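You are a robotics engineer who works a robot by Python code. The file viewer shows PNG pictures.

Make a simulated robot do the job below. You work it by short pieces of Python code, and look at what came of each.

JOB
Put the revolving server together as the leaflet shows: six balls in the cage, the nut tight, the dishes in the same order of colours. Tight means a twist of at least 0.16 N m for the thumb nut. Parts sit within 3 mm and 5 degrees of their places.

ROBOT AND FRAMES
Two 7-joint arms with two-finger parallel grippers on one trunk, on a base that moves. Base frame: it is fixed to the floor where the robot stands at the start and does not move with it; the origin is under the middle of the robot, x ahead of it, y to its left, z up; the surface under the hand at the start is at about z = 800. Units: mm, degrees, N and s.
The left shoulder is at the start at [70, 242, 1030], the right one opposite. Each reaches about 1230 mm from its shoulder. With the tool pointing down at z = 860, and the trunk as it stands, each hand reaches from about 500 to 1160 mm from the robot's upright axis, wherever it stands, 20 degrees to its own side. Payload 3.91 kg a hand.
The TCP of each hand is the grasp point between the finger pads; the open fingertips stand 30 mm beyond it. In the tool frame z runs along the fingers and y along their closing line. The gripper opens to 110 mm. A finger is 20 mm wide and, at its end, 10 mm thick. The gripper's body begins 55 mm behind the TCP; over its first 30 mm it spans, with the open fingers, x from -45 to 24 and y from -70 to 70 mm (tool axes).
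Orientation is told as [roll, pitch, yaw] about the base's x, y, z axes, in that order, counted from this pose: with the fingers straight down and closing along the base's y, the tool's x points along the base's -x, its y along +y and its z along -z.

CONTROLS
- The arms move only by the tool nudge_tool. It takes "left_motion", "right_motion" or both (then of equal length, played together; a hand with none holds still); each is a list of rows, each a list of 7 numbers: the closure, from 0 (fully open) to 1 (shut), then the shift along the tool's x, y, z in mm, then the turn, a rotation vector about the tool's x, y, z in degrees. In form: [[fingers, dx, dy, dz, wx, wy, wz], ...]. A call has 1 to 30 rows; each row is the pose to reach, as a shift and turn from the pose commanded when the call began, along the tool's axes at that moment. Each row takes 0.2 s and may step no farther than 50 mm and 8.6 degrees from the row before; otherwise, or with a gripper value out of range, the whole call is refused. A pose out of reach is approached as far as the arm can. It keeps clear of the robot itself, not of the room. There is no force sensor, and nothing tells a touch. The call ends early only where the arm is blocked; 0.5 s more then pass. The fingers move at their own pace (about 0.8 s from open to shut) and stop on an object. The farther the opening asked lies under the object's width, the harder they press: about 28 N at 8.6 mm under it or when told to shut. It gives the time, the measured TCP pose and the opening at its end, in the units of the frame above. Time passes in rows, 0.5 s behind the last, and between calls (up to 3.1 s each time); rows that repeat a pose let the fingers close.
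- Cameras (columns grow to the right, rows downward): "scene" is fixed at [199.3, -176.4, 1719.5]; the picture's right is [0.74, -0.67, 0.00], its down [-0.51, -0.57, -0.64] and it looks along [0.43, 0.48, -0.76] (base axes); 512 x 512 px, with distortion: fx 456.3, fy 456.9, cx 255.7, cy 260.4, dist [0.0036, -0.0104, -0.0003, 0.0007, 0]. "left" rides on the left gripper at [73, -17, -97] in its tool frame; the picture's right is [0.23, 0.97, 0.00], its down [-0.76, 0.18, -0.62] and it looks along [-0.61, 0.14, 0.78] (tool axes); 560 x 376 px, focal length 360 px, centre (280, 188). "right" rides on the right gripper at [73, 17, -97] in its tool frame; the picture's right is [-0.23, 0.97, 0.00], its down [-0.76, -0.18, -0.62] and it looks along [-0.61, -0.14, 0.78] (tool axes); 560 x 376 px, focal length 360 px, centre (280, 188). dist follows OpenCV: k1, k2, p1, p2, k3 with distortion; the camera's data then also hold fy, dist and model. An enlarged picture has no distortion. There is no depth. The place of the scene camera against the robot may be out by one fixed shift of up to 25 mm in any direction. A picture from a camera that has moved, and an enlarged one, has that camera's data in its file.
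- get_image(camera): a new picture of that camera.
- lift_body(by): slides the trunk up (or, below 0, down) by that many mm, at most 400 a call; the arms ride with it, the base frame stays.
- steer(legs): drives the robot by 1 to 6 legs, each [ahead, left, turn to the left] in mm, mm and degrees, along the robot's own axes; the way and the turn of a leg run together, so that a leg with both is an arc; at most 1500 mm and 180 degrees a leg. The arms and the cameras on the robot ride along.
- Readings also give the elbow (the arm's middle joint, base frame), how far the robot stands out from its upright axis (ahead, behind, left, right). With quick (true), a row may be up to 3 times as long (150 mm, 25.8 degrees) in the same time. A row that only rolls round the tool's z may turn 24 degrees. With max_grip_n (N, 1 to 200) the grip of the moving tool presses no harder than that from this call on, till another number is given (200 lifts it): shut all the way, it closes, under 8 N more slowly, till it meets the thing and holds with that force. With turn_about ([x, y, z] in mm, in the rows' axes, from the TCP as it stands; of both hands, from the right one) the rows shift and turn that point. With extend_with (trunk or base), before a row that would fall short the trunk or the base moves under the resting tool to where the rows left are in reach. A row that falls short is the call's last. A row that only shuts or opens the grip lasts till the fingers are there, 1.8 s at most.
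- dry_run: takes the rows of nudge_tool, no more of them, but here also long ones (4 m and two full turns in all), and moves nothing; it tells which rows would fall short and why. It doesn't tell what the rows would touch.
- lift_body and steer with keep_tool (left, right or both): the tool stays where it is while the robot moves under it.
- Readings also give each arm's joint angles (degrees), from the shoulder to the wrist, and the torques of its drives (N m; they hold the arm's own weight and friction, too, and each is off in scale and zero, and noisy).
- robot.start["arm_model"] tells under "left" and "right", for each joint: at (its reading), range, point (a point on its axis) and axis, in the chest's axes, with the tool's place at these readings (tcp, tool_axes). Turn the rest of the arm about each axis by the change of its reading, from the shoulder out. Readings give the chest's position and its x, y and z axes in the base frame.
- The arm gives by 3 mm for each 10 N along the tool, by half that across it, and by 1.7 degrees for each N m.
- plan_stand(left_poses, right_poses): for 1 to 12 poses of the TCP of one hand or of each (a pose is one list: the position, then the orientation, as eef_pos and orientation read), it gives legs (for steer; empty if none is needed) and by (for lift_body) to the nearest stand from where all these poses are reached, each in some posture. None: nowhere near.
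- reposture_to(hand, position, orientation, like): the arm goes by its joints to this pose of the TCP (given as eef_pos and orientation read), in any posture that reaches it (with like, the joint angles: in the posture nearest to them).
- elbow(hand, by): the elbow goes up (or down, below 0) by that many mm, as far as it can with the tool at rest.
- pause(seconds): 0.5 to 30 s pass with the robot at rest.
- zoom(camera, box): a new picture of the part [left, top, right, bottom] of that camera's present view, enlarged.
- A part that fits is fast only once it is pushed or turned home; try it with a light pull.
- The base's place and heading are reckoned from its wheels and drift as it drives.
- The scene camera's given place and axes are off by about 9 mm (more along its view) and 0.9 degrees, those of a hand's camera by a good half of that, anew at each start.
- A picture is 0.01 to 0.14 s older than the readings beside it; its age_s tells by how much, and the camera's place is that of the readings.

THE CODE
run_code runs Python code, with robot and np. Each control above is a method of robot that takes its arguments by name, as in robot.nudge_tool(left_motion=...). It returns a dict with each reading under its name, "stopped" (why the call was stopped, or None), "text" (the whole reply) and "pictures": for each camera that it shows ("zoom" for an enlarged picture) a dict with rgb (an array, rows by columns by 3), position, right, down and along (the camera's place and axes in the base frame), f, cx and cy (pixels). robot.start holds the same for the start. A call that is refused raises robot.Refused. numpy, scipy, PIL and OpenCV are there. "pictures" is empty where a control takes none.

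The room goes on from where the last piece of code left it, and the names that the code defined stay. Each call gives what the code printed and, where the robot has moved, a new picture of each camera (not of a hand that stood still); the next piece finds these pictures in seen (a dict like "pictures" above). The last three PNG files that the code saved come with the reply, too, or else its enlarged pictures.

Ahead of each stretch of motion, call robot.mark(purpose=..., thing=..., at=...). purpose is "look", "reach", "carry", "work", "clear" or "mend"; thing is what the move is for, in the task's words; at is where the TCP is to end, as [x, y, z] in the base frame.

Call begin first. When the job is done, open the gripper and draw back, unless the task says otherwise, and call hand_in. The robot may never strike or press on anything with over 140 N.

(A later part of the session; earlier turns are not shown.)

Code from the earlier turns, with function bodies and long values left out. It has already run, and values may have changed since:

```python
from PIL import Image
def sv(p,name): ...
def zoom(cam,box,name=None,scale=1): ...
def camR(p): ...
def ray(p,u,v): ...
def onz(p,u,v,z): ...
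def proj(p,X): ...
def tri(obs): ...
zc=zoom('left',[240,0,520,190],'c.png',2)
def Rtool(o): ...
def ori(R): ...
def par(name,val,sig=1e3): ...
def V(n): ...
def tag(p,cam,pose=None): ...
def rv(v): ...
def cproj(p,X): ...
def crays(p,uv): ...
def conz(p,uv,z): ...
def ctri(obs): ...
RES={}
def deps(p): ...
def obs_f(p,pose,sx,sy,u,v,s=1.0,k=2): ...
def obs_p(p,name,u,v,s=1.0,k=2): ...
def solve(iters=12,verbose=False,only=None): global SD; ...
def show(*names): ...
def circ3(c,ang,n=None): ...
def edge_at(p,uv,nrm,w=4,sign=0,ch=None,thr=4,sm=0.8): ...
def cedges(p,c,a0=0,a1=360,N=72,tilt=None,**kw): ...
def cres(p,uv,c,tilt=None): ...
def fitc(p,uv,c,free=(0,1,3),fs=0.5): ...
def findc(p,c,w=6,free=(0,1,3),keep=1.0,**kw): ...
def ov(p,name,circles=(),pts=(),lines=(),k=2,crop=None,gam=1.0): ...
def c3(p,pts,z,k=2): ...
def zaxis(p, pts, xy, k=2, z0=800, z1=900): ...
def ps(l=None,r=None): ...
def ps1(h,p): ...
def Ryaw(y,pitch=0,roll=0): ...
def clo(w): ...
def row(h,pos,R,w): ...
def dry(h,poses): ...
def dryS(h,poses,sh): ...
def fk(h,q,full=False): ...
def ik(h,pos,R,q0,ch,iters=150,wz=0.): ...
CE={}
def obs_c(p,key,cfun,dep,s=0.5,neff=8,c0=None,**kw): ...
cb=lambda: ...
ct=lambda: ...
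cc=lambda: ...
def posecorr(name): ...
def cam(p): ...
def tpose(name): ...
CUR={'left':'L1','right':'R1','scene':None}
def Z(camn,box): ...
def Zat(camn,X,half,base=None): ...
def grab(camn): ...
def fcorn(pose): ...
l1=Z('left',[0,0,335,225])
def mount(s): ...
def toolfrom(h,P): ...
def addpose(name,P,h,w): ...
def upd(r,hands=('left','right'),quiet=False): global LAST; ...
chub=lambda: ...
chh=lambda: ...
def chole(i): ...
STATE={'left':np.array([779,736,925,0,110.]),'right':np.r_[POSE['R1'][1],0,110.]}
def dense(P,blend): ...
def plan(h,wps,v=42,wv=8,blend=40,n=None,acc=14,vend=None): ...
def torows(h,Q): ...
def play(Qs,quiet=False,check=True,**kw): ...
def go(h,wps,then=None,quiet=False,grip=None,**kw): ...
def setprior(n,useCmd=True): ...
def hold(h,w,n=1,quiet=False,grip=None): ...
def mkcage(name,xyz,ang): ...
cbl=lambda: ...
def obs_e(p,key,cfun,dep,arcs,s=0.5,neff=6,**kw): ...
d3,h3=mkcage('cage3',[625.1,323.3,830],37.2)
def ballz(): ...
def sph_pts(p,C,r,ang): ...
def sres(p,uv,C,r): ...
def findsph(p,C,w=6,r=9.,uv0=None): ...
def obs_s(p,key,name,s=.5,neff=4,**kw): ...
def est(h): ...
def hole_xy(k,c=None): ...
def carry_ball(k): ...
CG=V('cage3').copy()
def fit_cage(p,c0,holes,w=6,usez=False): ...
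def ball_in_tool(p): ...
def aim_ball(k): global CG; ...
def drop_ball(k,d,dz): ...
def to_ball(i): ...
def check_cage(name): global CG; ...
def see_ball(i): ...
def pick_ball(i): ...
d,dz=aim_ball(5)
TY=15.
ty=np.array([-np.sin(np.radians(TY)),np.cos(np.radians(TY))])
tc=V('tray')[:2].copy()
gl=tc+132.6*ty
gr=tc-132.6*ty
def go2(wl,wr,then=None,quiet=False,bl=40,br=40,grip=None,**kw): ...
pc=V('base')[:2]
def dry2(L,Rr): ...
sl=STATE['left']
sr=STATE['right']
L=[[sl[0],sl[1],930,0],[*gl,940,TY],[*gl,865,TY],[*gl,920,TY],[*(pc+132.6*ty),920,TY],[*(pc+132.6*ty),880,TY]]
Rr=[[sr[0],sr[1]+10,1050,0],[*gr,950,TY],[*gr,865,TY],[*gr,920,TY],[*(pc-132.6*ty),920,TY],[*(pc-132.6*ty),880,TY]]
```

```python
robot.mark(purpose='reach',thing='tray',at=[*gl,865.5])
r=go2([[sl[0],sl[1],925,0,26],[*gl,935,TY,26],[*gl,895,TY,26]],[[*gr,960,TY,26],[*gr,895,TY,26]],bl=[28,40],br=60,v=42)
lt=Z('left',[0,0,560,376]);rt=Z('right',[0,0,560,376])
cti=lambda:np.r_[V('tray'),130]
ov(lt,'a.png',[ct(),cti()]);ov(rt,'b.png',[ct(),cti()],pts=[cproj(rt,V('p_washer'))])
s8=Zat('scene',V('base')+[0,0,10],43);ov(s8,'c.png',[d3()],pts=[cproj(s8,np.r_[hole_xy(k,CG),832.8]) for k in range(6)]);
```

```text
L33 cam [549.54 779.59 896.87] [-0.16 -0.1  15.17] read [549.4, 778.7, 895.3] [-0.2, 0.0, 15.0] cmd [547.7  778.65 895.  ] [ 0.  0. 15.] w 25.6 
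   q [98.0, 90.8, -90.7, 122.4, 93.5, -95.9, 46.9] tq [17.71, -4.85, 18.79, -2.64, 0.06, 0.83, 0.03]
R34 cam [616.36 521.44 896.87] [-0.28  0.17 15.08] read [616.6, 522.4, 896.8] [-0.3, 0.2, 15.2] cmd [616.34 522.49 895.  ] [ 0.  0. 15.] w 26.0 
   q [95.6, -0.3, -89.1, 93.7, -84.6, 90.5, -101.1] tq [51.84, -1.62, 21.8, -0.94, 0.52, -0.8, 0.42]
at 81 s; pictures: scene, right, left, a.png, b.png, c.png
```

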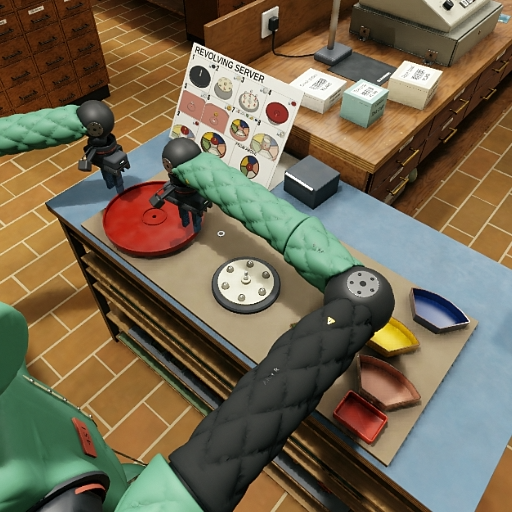

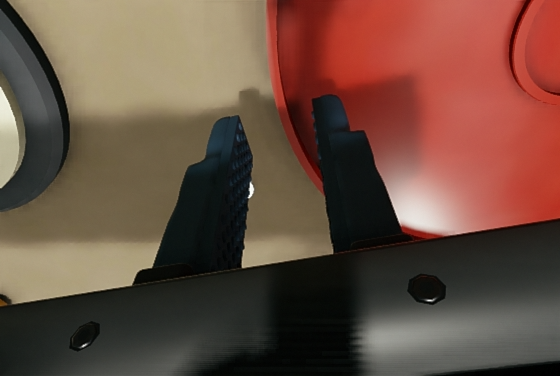

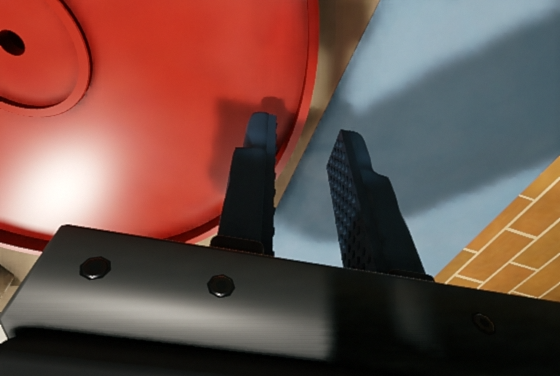

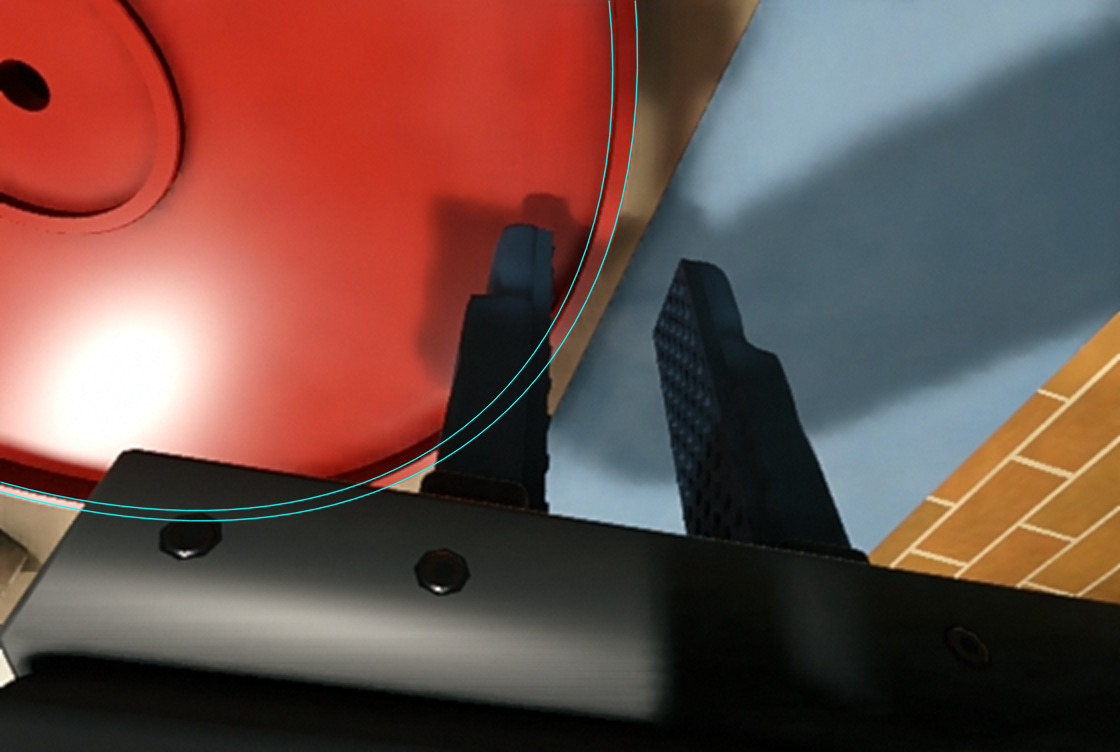

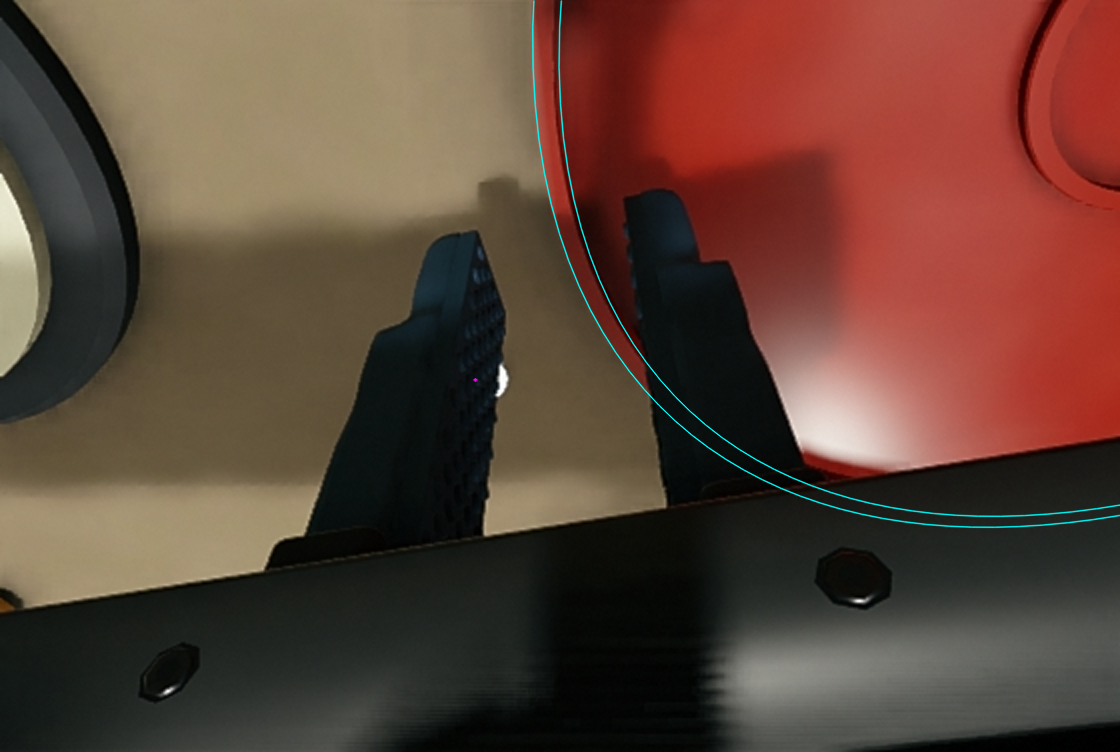

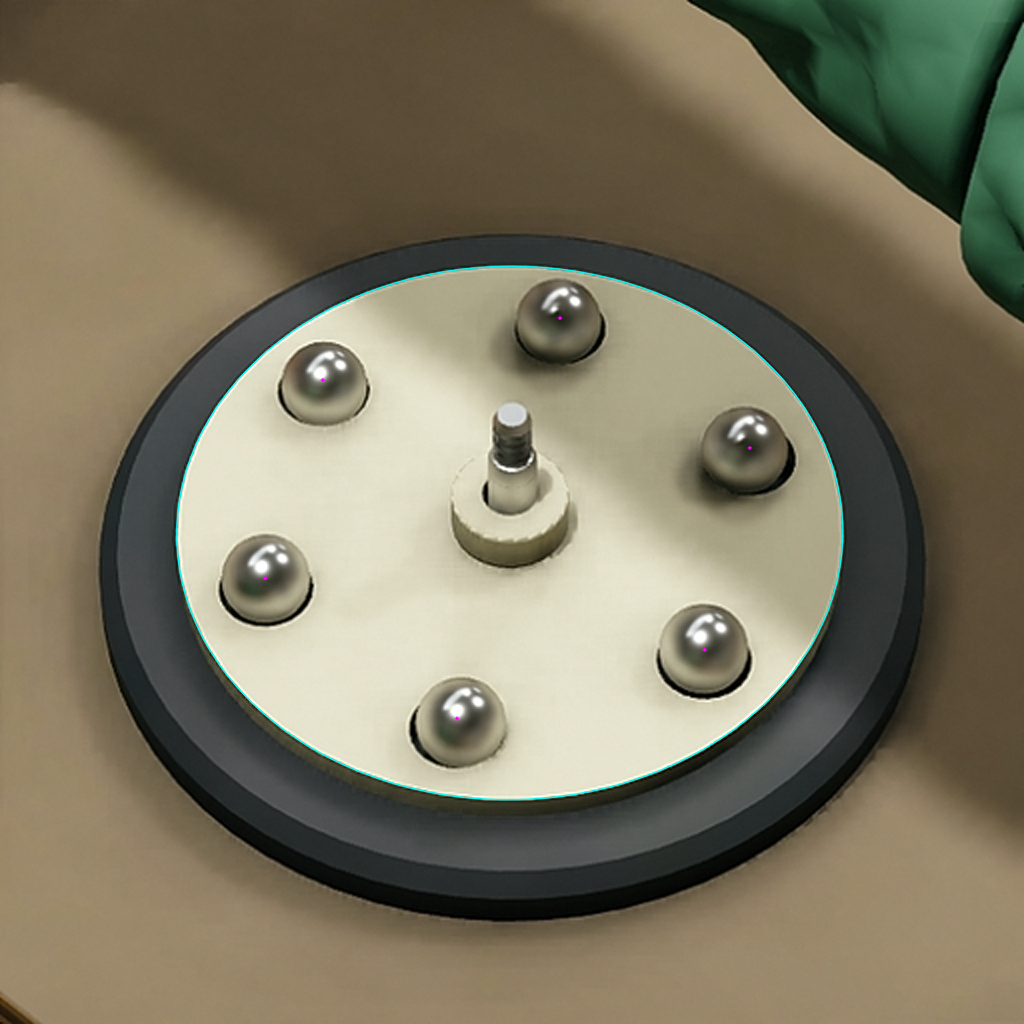

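```python
par('tray_ri',130,1);par('tring',[-6,34.2,30],[3,1,1]);par('thole',[-9.6,5.6],[2,.5])
cti=lambda:np.r_[V('tray'),V('tray_ri')]
cring=lambda:np.r_[V('tray')[:2],V('tray')[2]+V('tring')[0],V('tring')[1]]
cth=lambda:np.r_[V('tray')[:2],V('tray')[2]+V('thole')[0],V('thole')[1]]
RED=[-.5,.8,.3]
print(obs_e(lt,'tray_lt',ct,['tray','tray_r'],[(85,135),(5,15),(52,62)],w=3,sign=1,ch=RED))
print(obs_e(lt,'trayi_lt',cti,['tray','tray_ri'],[(85,135),(5,15),(52,62)],w=2.5,sign=1,ch=[1,0,0],thr=2))
print(obs_e(rt,'tray_rt',ct,['tray','tray_r'],[(255,305)],w=4,sign=1,ch=RED))
print(obs_e(rt,'trayi_rt',cti,['tray','tray_ri'],[(255,305)],w=4,sign=1,ch=[1,0,0],thr=2))
print(obs_e(rt,'base_rt',cb,['base','base_r'],[(30,130)],w=3,sign=-1,thr=1.5))
print(obs_e(rt,'cage_rt',d3,['cage3','cage_r'],[(40,100)],w=3,sign=-1))
lh=Z('left',[0,0,120,81]);print(obs_c(lh,'thole_lt',cth,['tray','thole'],w=12,sign=1,ch=[1,0,0],neff=4,s=1))
s9=Zat('scene',V('tray'),62);print(obs_c(s9,'thole_s9',cth,['tray','thole'],w=3,sign=1,ch=[1,0,0],neff=4))
print(obs_c(zc,'thole_l0',cth,['tray','thole'],w=3,sign=1,ch=[1,0,0],neff=4),obs_c(l1,'thole_l1',cth,['tray','thole'],w=3,sign=1,ch=[1,0,0],neff=4))
rf=Z('right',[215,80,365,181])
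solve();show('left','right','scene','tray','tray_r','tray_ri','thole',CUR['left'],CUR['right'],'base')
for h,sg in(('left',1),('right',-1)):
    R,t,w=est(h);print(h,t,ori(R),'tray centre in tool',R.T@(V('tray')-t))
ov(rf,'a.png',[ct(),cti()],pts=[cproj(rf,list(fcorn(CUR['right']).values()))]);ov(s9,'b.png',[ct(),cti(),cth(),cring()],pts=[cproj(s9,list(fcorn(CUR[h]).values())) for h in('left','right')])
ov(rt,'c.png',[ct(),cti(),cring(),cb(),d3()]);
```

```text
(array([581.79, 650.67, 843.44, 135.01]), 16, 0.3)
(array([582.86, 651.63, 843.44, 130.  ]), 17, 0.41)
(array([582.07, 650.71, 843.44, 135.01]), 11, 0.17)
(array([581.5 , 649.38, 843.44, 130.  ]), 11, 0.11)
(array([625.21, 324.21, 823.74,  80.96]), 10, 0.05)
(array([624.71, 324.21, 829.33,  68.03]), 16, 0.25)
(array([581.99, 650.54, 833.84,   5.67]), 56, 0.08)
(array([581.79, 650.22, 833.84,   5.48]), 72, 0.06)
(array([581.99, 650.41, 833.84,   5.4 ]), 72, 0.04) (array([582.13, 650.69, 833.84,   5.34]), 72, 0.06)
left [-8.65 -0.85 -6.81  0.02 -0.33 -0.15] +- [0.18 0.26 0.47 0.06 0.05 0.05]
right [ 0.54  3.32  7.36  0.46 -0.35  0.3 ] +- [0.43 0.41 0.45 0.14 0.14 0.08]
scene [-8.86  9.22 -7.18 -0.66  0.74 -0.22] +- [1.08 0.92 0.98 0.04 0.05 0.04]
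tray [582.05 650.55 843.28] +- [0.32 0.27 0.6 ]
tray_r [135.04] +- [0.17]
tray_ri [131.03] +- [0.19]
thole [-9.76  5.61] +- [0.25 0.05]
L33 [-0.91 -0.77 -1.51 -0.01  0.05 -0.08] +- [0.33 0.32 0.34 0.07 0.07 0.08]
R34 [ 0.03  0.74 -0.45 -0.04  0.02  0.05] +- [0.32 0.28 0.43 0.08 0.08 0.07]
base [625.41 323.21 823.48] +- [0.35 0.26 0.55]
left [548.63 778.82 895.36] [-0.16 -0.05 15.09] tray centre in tool [   1.16 -132.4    52.45]
right [616.38 522.17 896.41] [-0.31  0.2  15.12] tray centre in tool [ -0.54 133.17  52.41]
at 81 s; pictures: a.png, b.png, c.png
```

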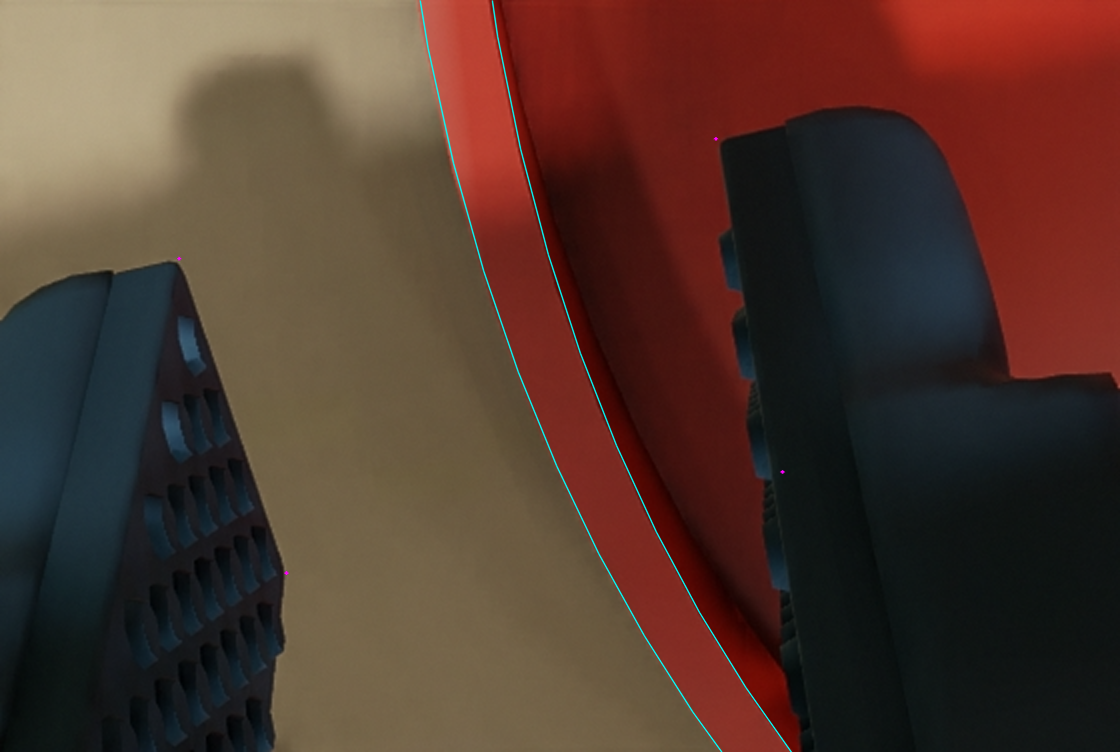

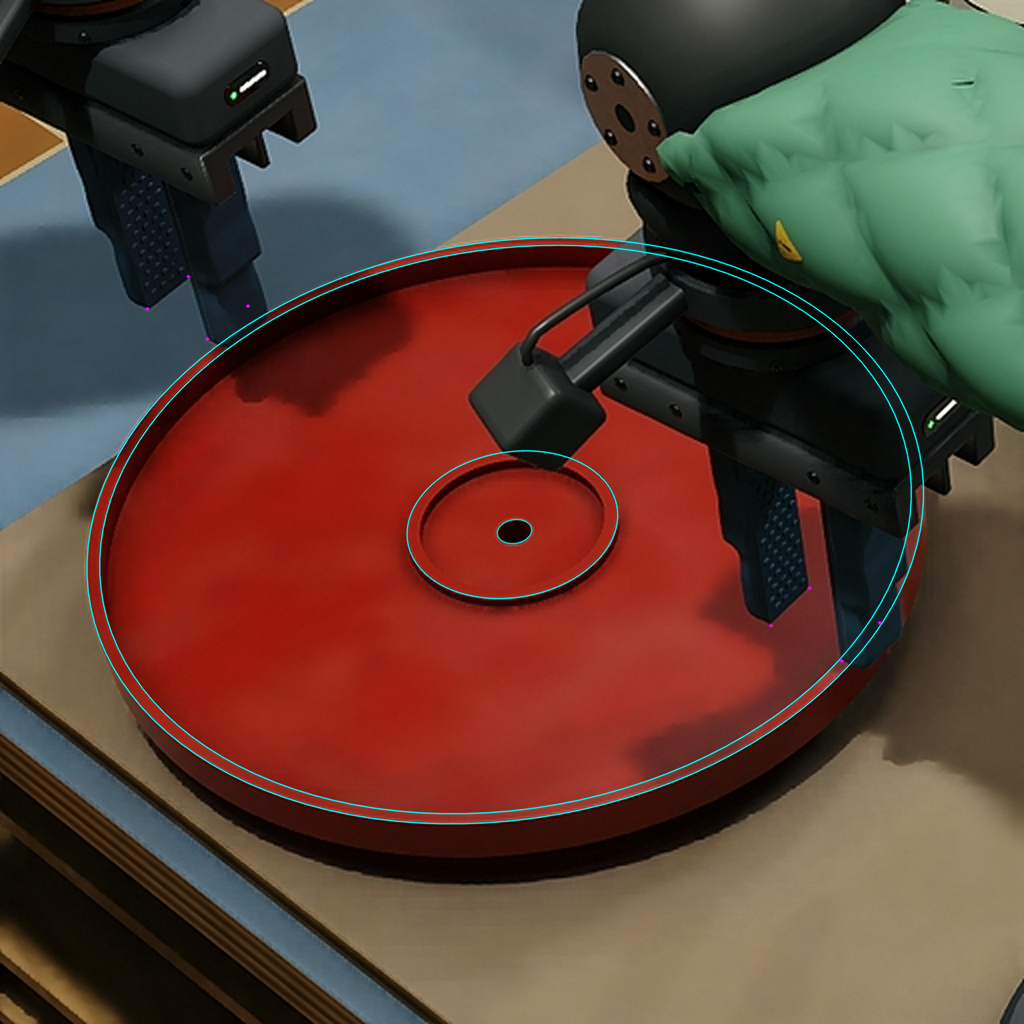

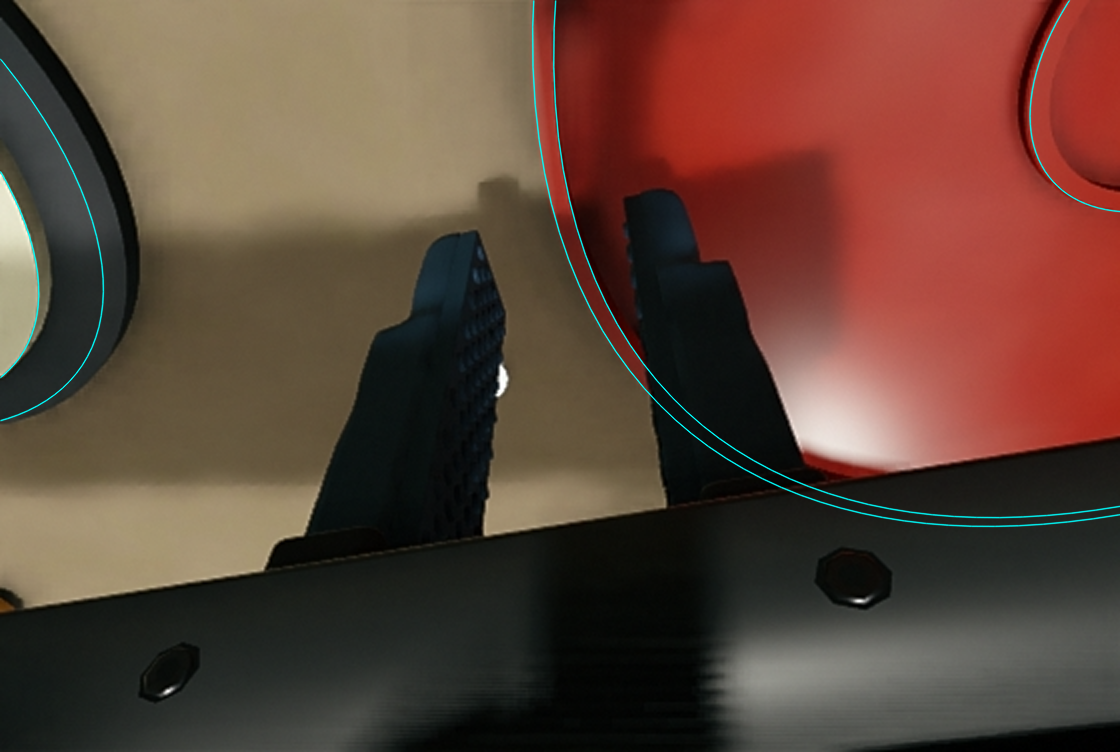

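```python
obs_f(rf,CUR['right'],1,-1,180,261,1.5);obs_f(rf,CUR['right'],-1,-1,286,573,1.5);obs_f(rf,CUR['right'],1,1,720,140,1.5)
RT=Ryaw(TY)
pl=STATE['left'][:2]+(RT@[1.0,.4,0])[:2];pr=STATE['right'][:2]+(RT@[-.5,.4,0])[:2]
r=go2([[*pl,864.8,TY,22]],[[*pr,863.9,TY,22]],v=16,acc=9,vend=5,then=0)
s10=Zat('scene',V('tray'),62);ov(s10,'a.png',[ct(),cti(),cth()],pts=[cproj(s10,list(fcorn(CUR[h]).values())) for h in('left','right')]);
```

```text
L35 cam [547.4  780.54 867.8 ] [ 0.   -0.08 14.9 ] read [546.3, 777.0, 865.5] [-0.1, -0.1, 14.9] cmd [546.63 778.78 864.8 ] [ 0.  0. 15.] w 3.2 
   q [95.6, 91.2, -91.8, 122.9, 91.4, -92.9, 46.8] tq [16.67, -3.93, 18.61, -1.48, -0.01, 0.88, -0.02]
R36 cam [618.59 521.88 863.92] [-0.09  0.16 14.94] read [617.6, 522.6, 863.2] [-0.2, 0.2, 15.1] cmd [616.72 523.   863.9 ] [ 0.  0. 15.] w 3.0 
   q [93.8, -0.3, -90.8, 93.8, -86.5, 88.9, -101.0] tq [51.02, -2.25, 21.44, -0.8, 0.54, -0.89, 0.39]
at 83 s; pictures: scene, right, left, a.png
```

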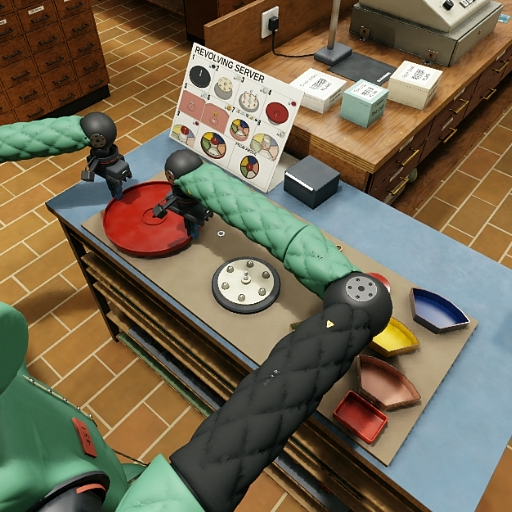

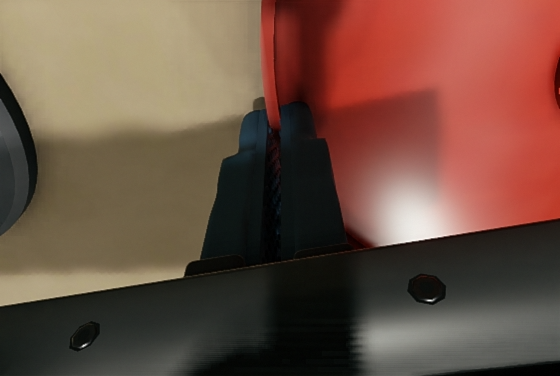

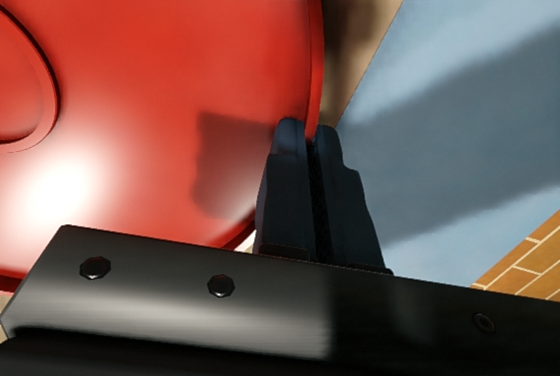

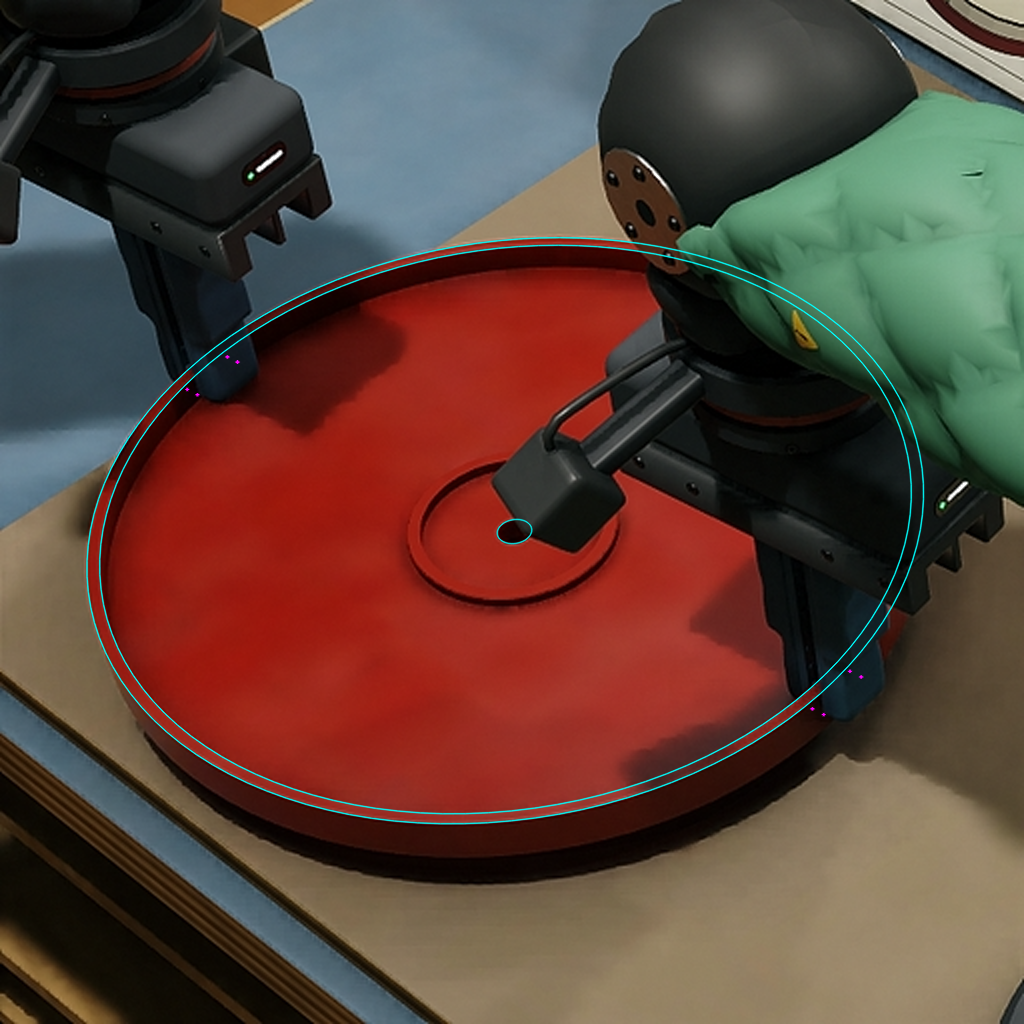

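```python
def both(ds,**kw):
    sl=STATE['left'].copy();sr=STATE['right'].copy();b=kw.pop('blend',30)
    return go2([sl+np.r_[d,0,0] for d in ds],[sr+np.r_[d,0,0] for d in ds],bl=b,br=b,**kw)
gL=Z('left',[200,60,420,208]);gR=Z('right',[170,40,390,188])
robot.mark(purpose='carry',thing='tray',at=[*(pc+132.8*ty),883])
r=both([[0,0,15]],v=10,acc=5)
hL=Z('left',[200,60,420,208]);hR=Z('right',[170,40,390,188])
Image.fromarray(np.vstack([np.hstack([gL['rgb'],hL['rgb']]),np.hstack([gR['rgb'],hR['rgb']])])).save('a.png')
s11=Zat('scene',V('tray'),62)
cx=ct()+[0,0,15,0];print(findc(s11,cx,w=5,sign=1,ch=RED,a0=20,a1=170,free=(0,1))[0]);ov(s11,'b.png',[cx,cth()+[0,0,15,0]]);
```

```text
L37 cam [547.75 780.07 879.74] [ 0.02 -0.11 14.89] read [546.9, 778.2, 878.3] [-0.1, -0.1, 14.9] cmd [546.63 778.78 879.8 ] [ 0.  0. 15.] w 3.2 
   q [96.1, 91.1, -90.6, 122.8, 92.3, -94.3, 46.8] tq [18.17, -3.44, 20.08, -2.48, -0.07, 1.13, -0.02]
R38 cam [616.38 521.6  879.33] [-0.18  0.25 14.96] read [618.1, 523.2, 879.0] [-0.2, 0.4, 14.8] cmd [616.72 523.   878.9 ] [ 0.  0. 15.] w 3.0 
   q [94.6, -0.3, -90.0, 93.7, -85.6, 89.6, -101.0] tq [53.16, -2.99, 23.66, -1.12, 0.81, -0.76, 0.27]
[581.44 649.65 858.28 135.04]
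at 85 s; pictures: scene, right, left, a.png, b.png
```

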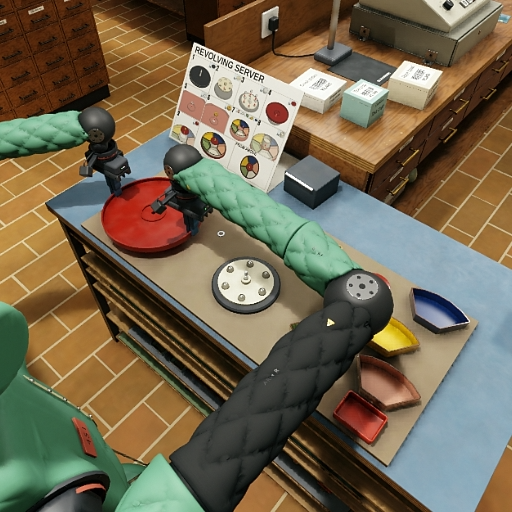

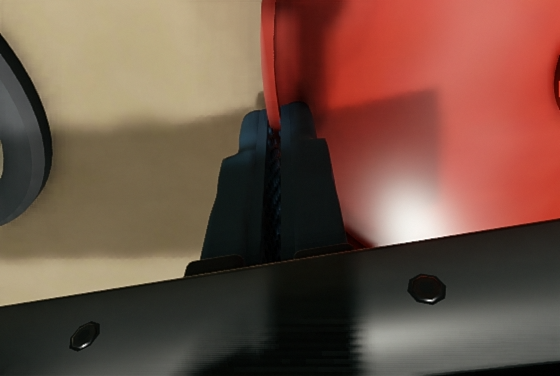

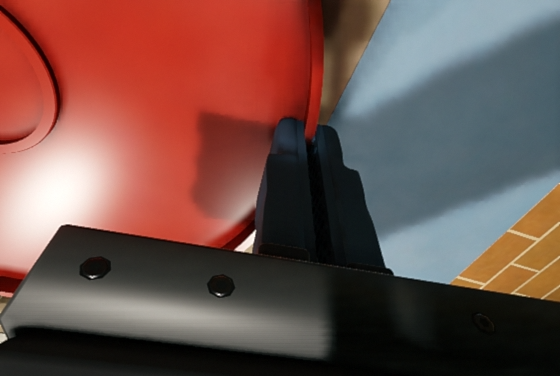

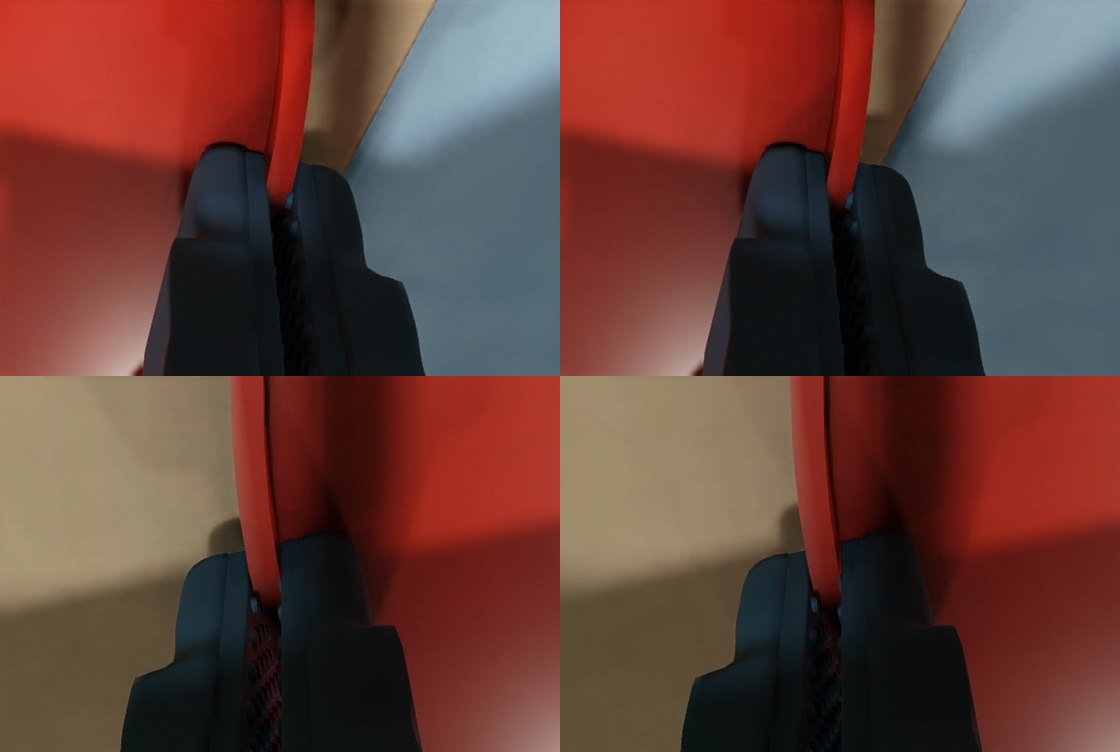

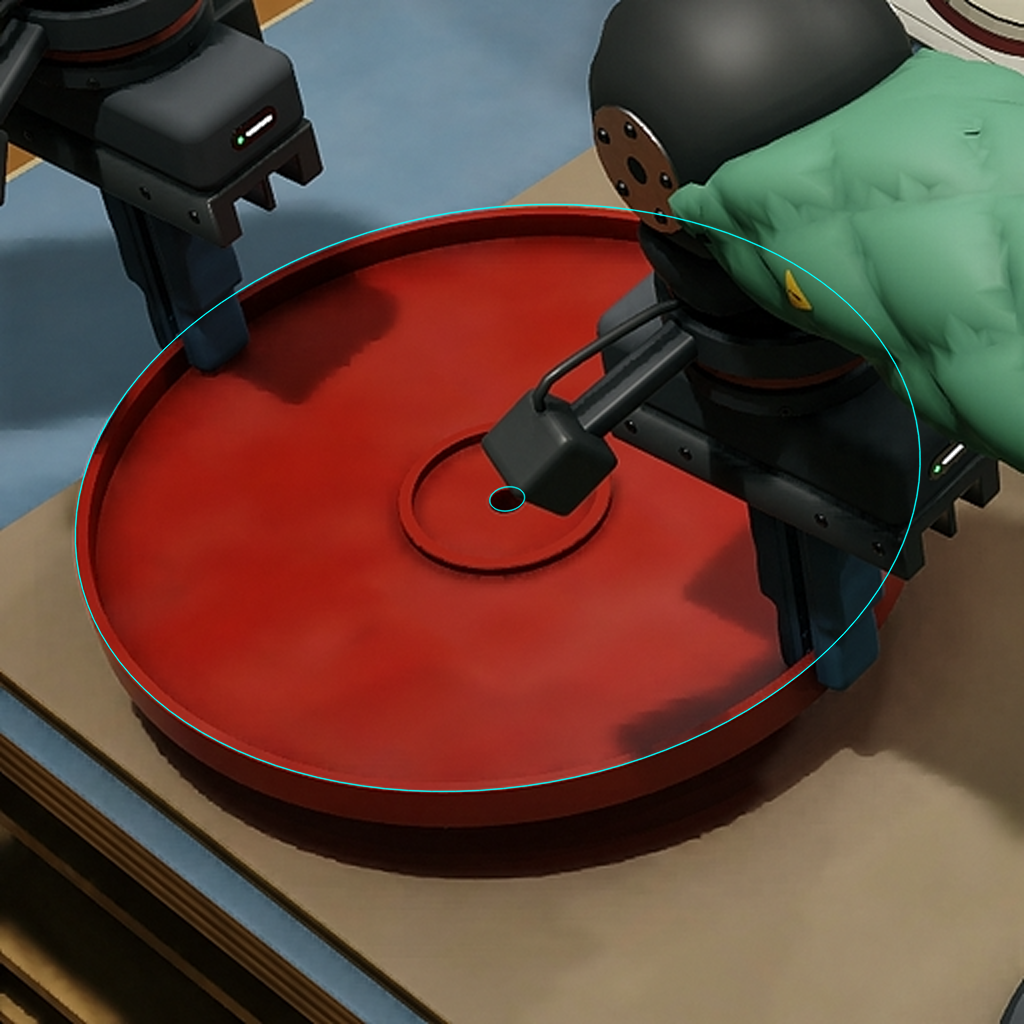

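```python
dxy=V('base')[:2]-V('tray')[:2];print(dxy)
r=both([[0,0,60],[*dxy,60],[*dxy,35]],v=32,acc=8,blend=[35,20])
s12=Zat('scene',V('base')+[0,0,60],68)
tz=np.array([*dxy,49.2,0]);ov(s12,'a.png',[ct()+tz,cti()+tz,cth()+tz],pts=[cproj(s12,list(fcorn(CUR[h]).values())) for h in('left','right')]);
```

```text
[  43.35 -327.34]
L39 cam [590.87 450.81 916.27] [-0.01 -0.05 14.89] read [590.5, 451.0, 916.0] [0.1, -0.1, 14.9] cmd [589.98 451.44 914.8 ] [ 0.  0. 15.] w 3.2 
   q [100.8, 58.9, -92.6, 128.8, 98.0, -91.6, 84.9] tq [32.53, -4.55, 19.39, -5.23, -0.16, 1.44, 0.0]
R40 cam [660.57 194.68 915.99] [-0.3  -0.07 14.82] read [660.0, 194.6, 916.0] [-0.2, 0.0, 14.8] cmd [660.07 195.67 913.9 ] [ 0.  0. 15.] w 3.0 
   q [95.4, 33.6, -87.5, 114.5, -84.2, 93.2, -113.8] tq [48.25, -6.25, 20.89, -0.91, 0.94, -1.22, 0.25]
at 88 s; pictures: scene, right, left, a.png
```

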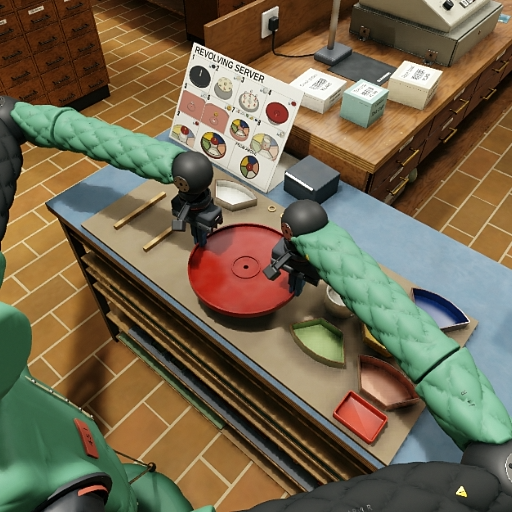

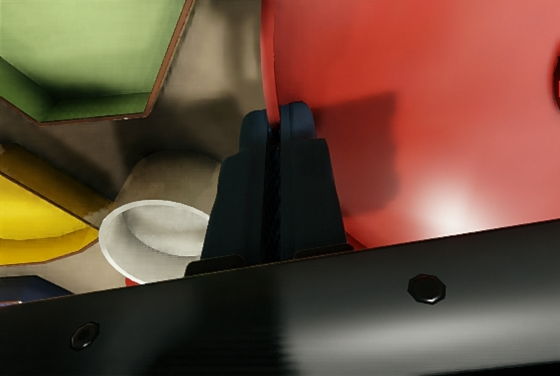

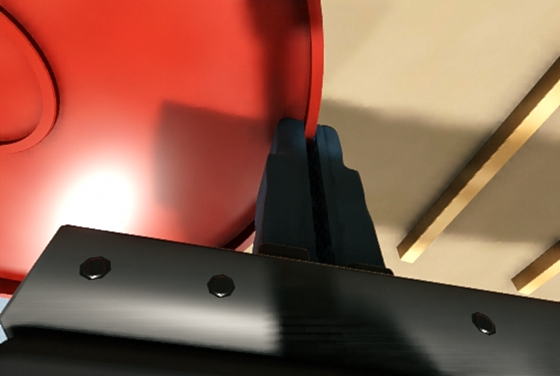

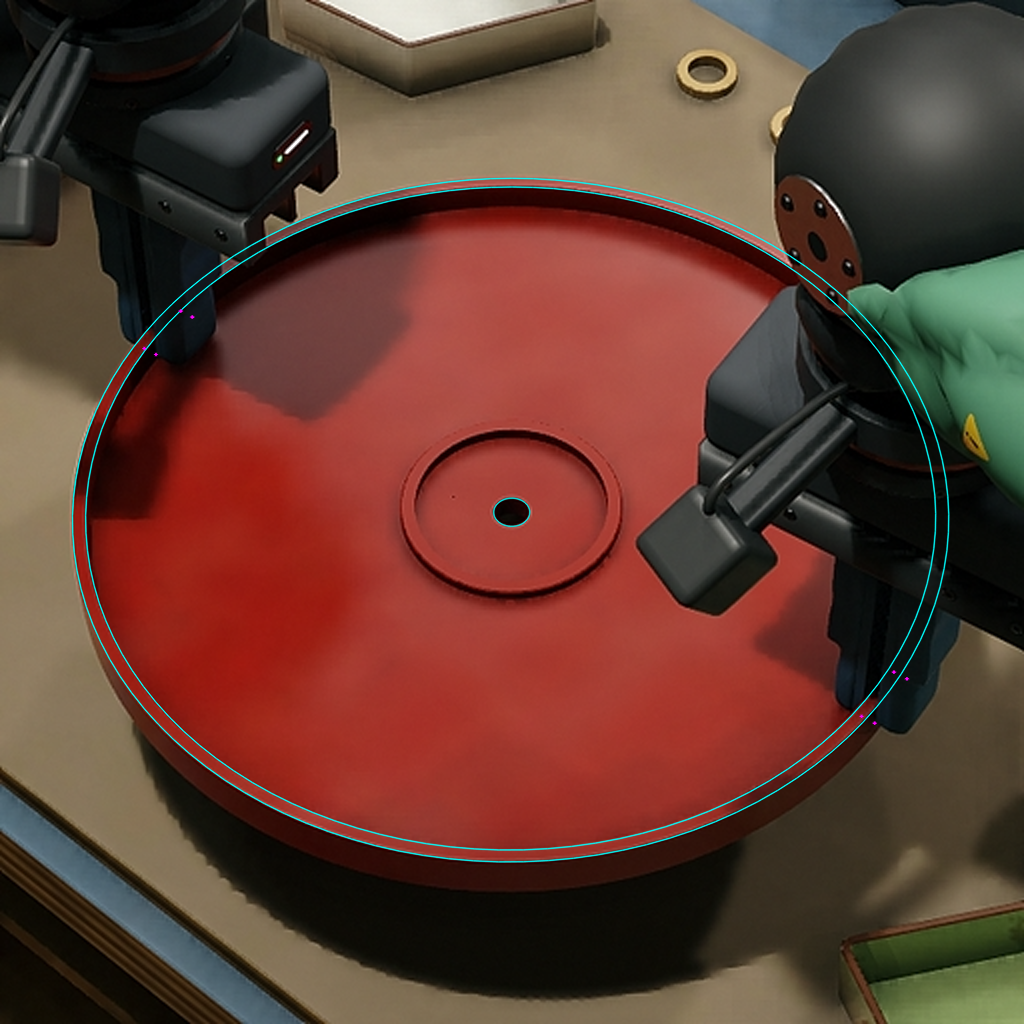

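```python
def mktray(name,c):
    par(name,np.r_[c,0,0],[1e3,1e3,1e3,.005,.005]);n=lambda:V(name)[3:5]
    def C(dz,r): 
        v=V(name);return np.r_[v[0]-dz*v[3],v[1]-dz*v[4],v[2]+dz,r]
    return (lambda:C(0,V('tray_r')[0])),(lambda:C(0,V('tray_ri')[0])),(lambda:C(*V('thole'))),(lambda:C(*V('tring')[:2])),n
def obs_t(p,key,cfun,nfun,dep,arcs,s=0.4,neff=8,w=3,**kw):
    c=cfun()
    for ww in (w,2.2):
        uv=np.vstack([cedges(p,c,a0=a,a1=b,N=max(6,int((b-a)/2.5)),w=ww,**kw) for a,b in arcs]);c,r=fitc(p,uv,c,(0,1))
    uv=uv[np.abs(r)<.8];CE[key]=(p,uv,cfun);sg=s*np.sqrt(max(1,len(uv)/neff))
    RES['c_'+key]=(deps(p)+list(dep),lambda:cres(p,uv,cfun(),nfun())/sg);return c,len(uv),round(float(r[np.abs(r)<.8].std()),2)
to2,ti2,th2,tr2,n2=mktray('tray2',V('tray')+tz[:3])
sh=Zat('scene',th2()[:3],43)
print(obs_t(s12,'t2o',to2,n2,['tray2','tray_r'],[(10,90),(118,135)],sign=1,ch=RED))
print(obs_t(s12,'t2o2',to2,n2,['tray2','tray_r'],[(165,270)],sign=-1,ch=[1,0,0],thr=1.5))
print(obs_t(s12,'t2i',ti2,n2,['tray2','tray_ri'],[(10,90),(118,135)],sign=1,ch=[1,0,0],thr=2))
print(obs_t(sh,'t2h',th2,n2,['tray2','thole'],[(0,360)],sign=1,ch=[1,0,0],neff=4))
lt2=Z('left',[0,0,560,376]);rt2=Z('right',[0,0,560,376])
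print(obs_t(lt2,'t2o_l',to2,n2,['tray2','tray_r'],[(112,135)],sign=1,ch=RED,w=4,neff=3))
print(obs_t(lt2,'t2i_l',ti2,n2,['tray2','tray_ri'],[(0,12),(112,135)],sign=1,ch=[1,0,0],w=4,neff=3,thr=2))
print(obs_t(rt2,'t2o_r',to2,n2,['tray2','tray_r'],[(258,278)],sign=1,ch=RED,w=4,neff=3))
solve();show('tray2','base',CUR['left'],CUR['right'])
lb=Z('left',[380,180,560,301]);sb=Z('scene',[105,180,190,265])
ov(lb,'a.png');ov(sb,'b.png');ov(lt2,'c.png',[to2(),ti2(),tr2()]);
```

```text
(array([625.85, 323.44, 892.48, 135.04]), 37, 0.16)
(array([625.15, 323.61, 892.48, 135.04]), 42, 0.08)
(array([625.79, 323.43, 892.48, 131.03]), 37, 0.14)
(array([625.48, 323.39, 882.72,   5.61]), 144, 0.06)
(array([625.15, 323.38, 892.48, 135.04]), 7, 0.1)
(array([625.24, 323.44, 892.48, 131.03]), 7, 0.11)
(array([624.09, 323.28, 892.48, 135.04]), 4, 0.38)
tray2 [625.1  323.2  893.05   0.    -0.  ] +- [0.49 0.43 0.89 0.   0.  ]
base [625.28 323.21 823.59] +- [0.31 0.24 0.51]
L39 [-0.45  0.26 -0.81  0.06 -0.01  0.01] +- [0.4  0.34 0.53 0.08 0.08 0.08]
R40 [-0.2   0.37 -0.98  0.04  0.05 -0.02] +- [0.52 0.43 0.55 0.08 0.08 0.08]
at 88 s; pictures: a.png, b.png, c.png
```

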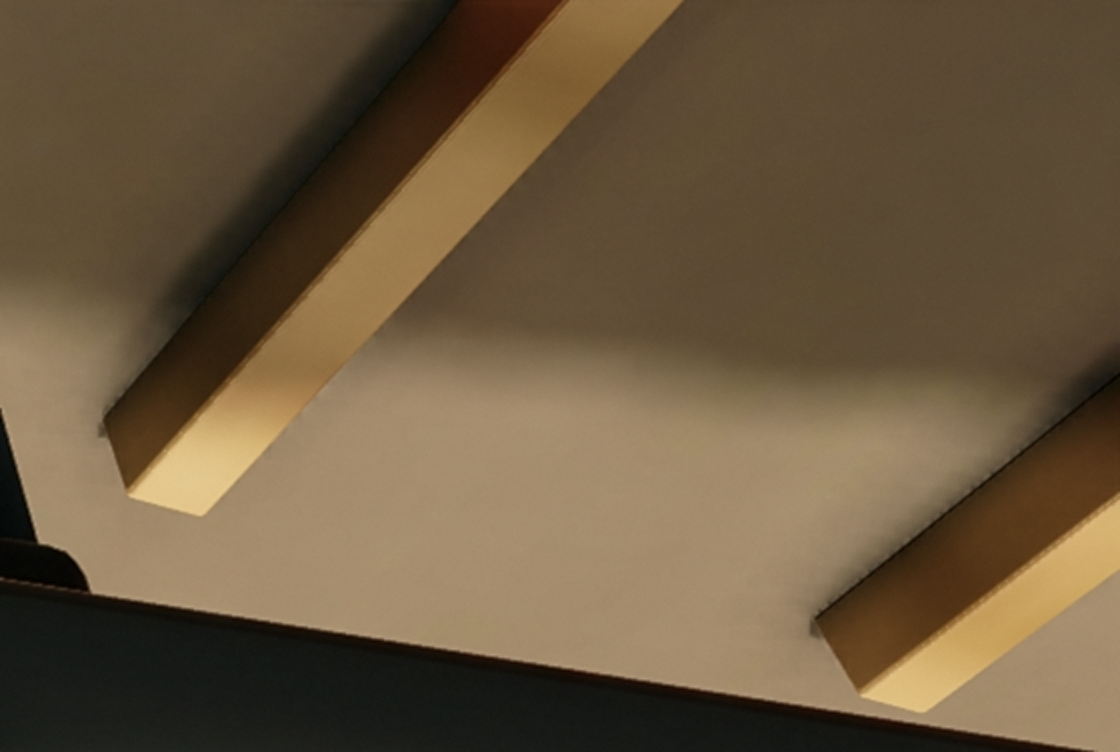

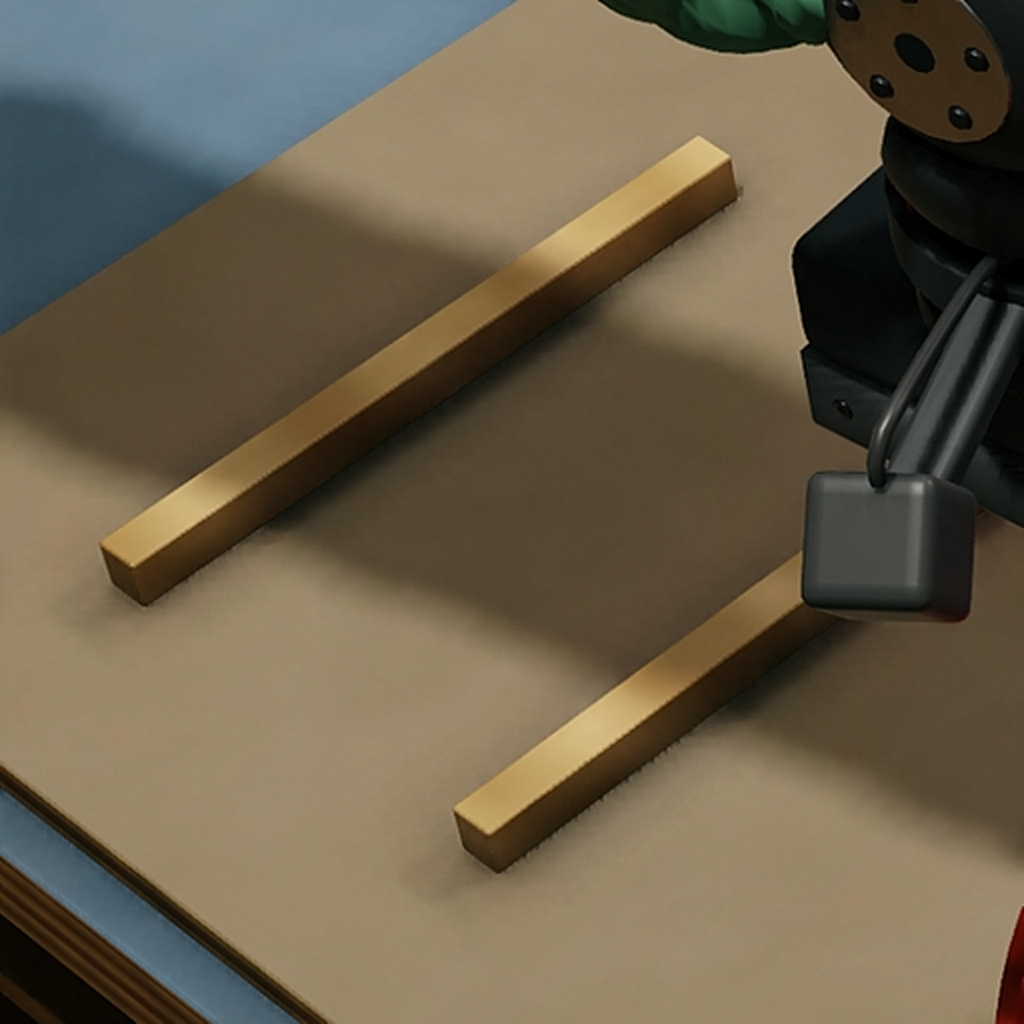

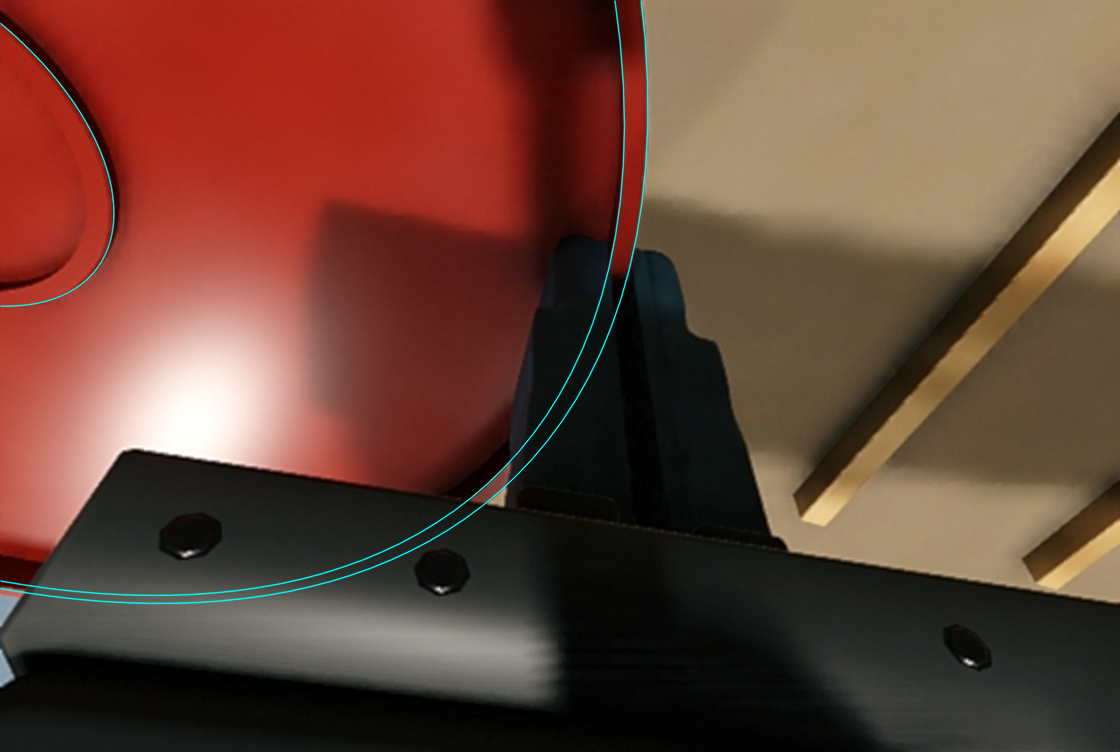

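```python
r=both([[0.1,0,-20.5]],v=9,acc=5,vend=3)
s13=Zat('scene',V('p_tip'),43);s13b=Zat('scene',V('p_tip'),68)
hh=th2()+[0,0,-20.5,0]
c,uv,rms=findc(s13,hh,w=4,sign=1,ch=[1,0,0],free=(0,1),a0=130,a1=330);print(c,len(uv),rms,V('p_tip'))
ov(s13,'a.png',[c,np.r_[V('p_tip'),3]],k=8,crop=(1650,1650,2450,2450));
```

```text
L41 cam [589.96 452.69 896.08] [-0.08 -0.01 15.  ] read [590.3, 450.4, 896.2] [0.0, -0.1, 14.9] cmd [590.08 451.44 894.3 ] [ 0.  0. 15.] w 3.2 
   q [100.5, 59.0, -94.7, 129.2, 96.4, -89.8, 85.0] tq [33.29, -4.27, 19.16, -4.74, -0.14, 1.07, 0.02]
R42 cam [661.86 194.13 894.8 ] [-0.28 -0.01 14.79] read [660.2, 195.0, 895.0] [-0.1, 0.0, 14.9] cmd [660.17 195.67 893.4 ] [ 0.  0. 15.] w 3.0 
   q [94.5, 33.8, -88.7, 114.8, -85.6, 91.9, -113.8] tq [50.4, -6.31, 21.61, -0.61, 0.74, -0.74, 0.43]
[625.13 323.57 862.74   5.61] 72 0.13059599528448623 [625.28 323.26 864.46]
at 90 s; pictures: scene, right, left, a.png
```

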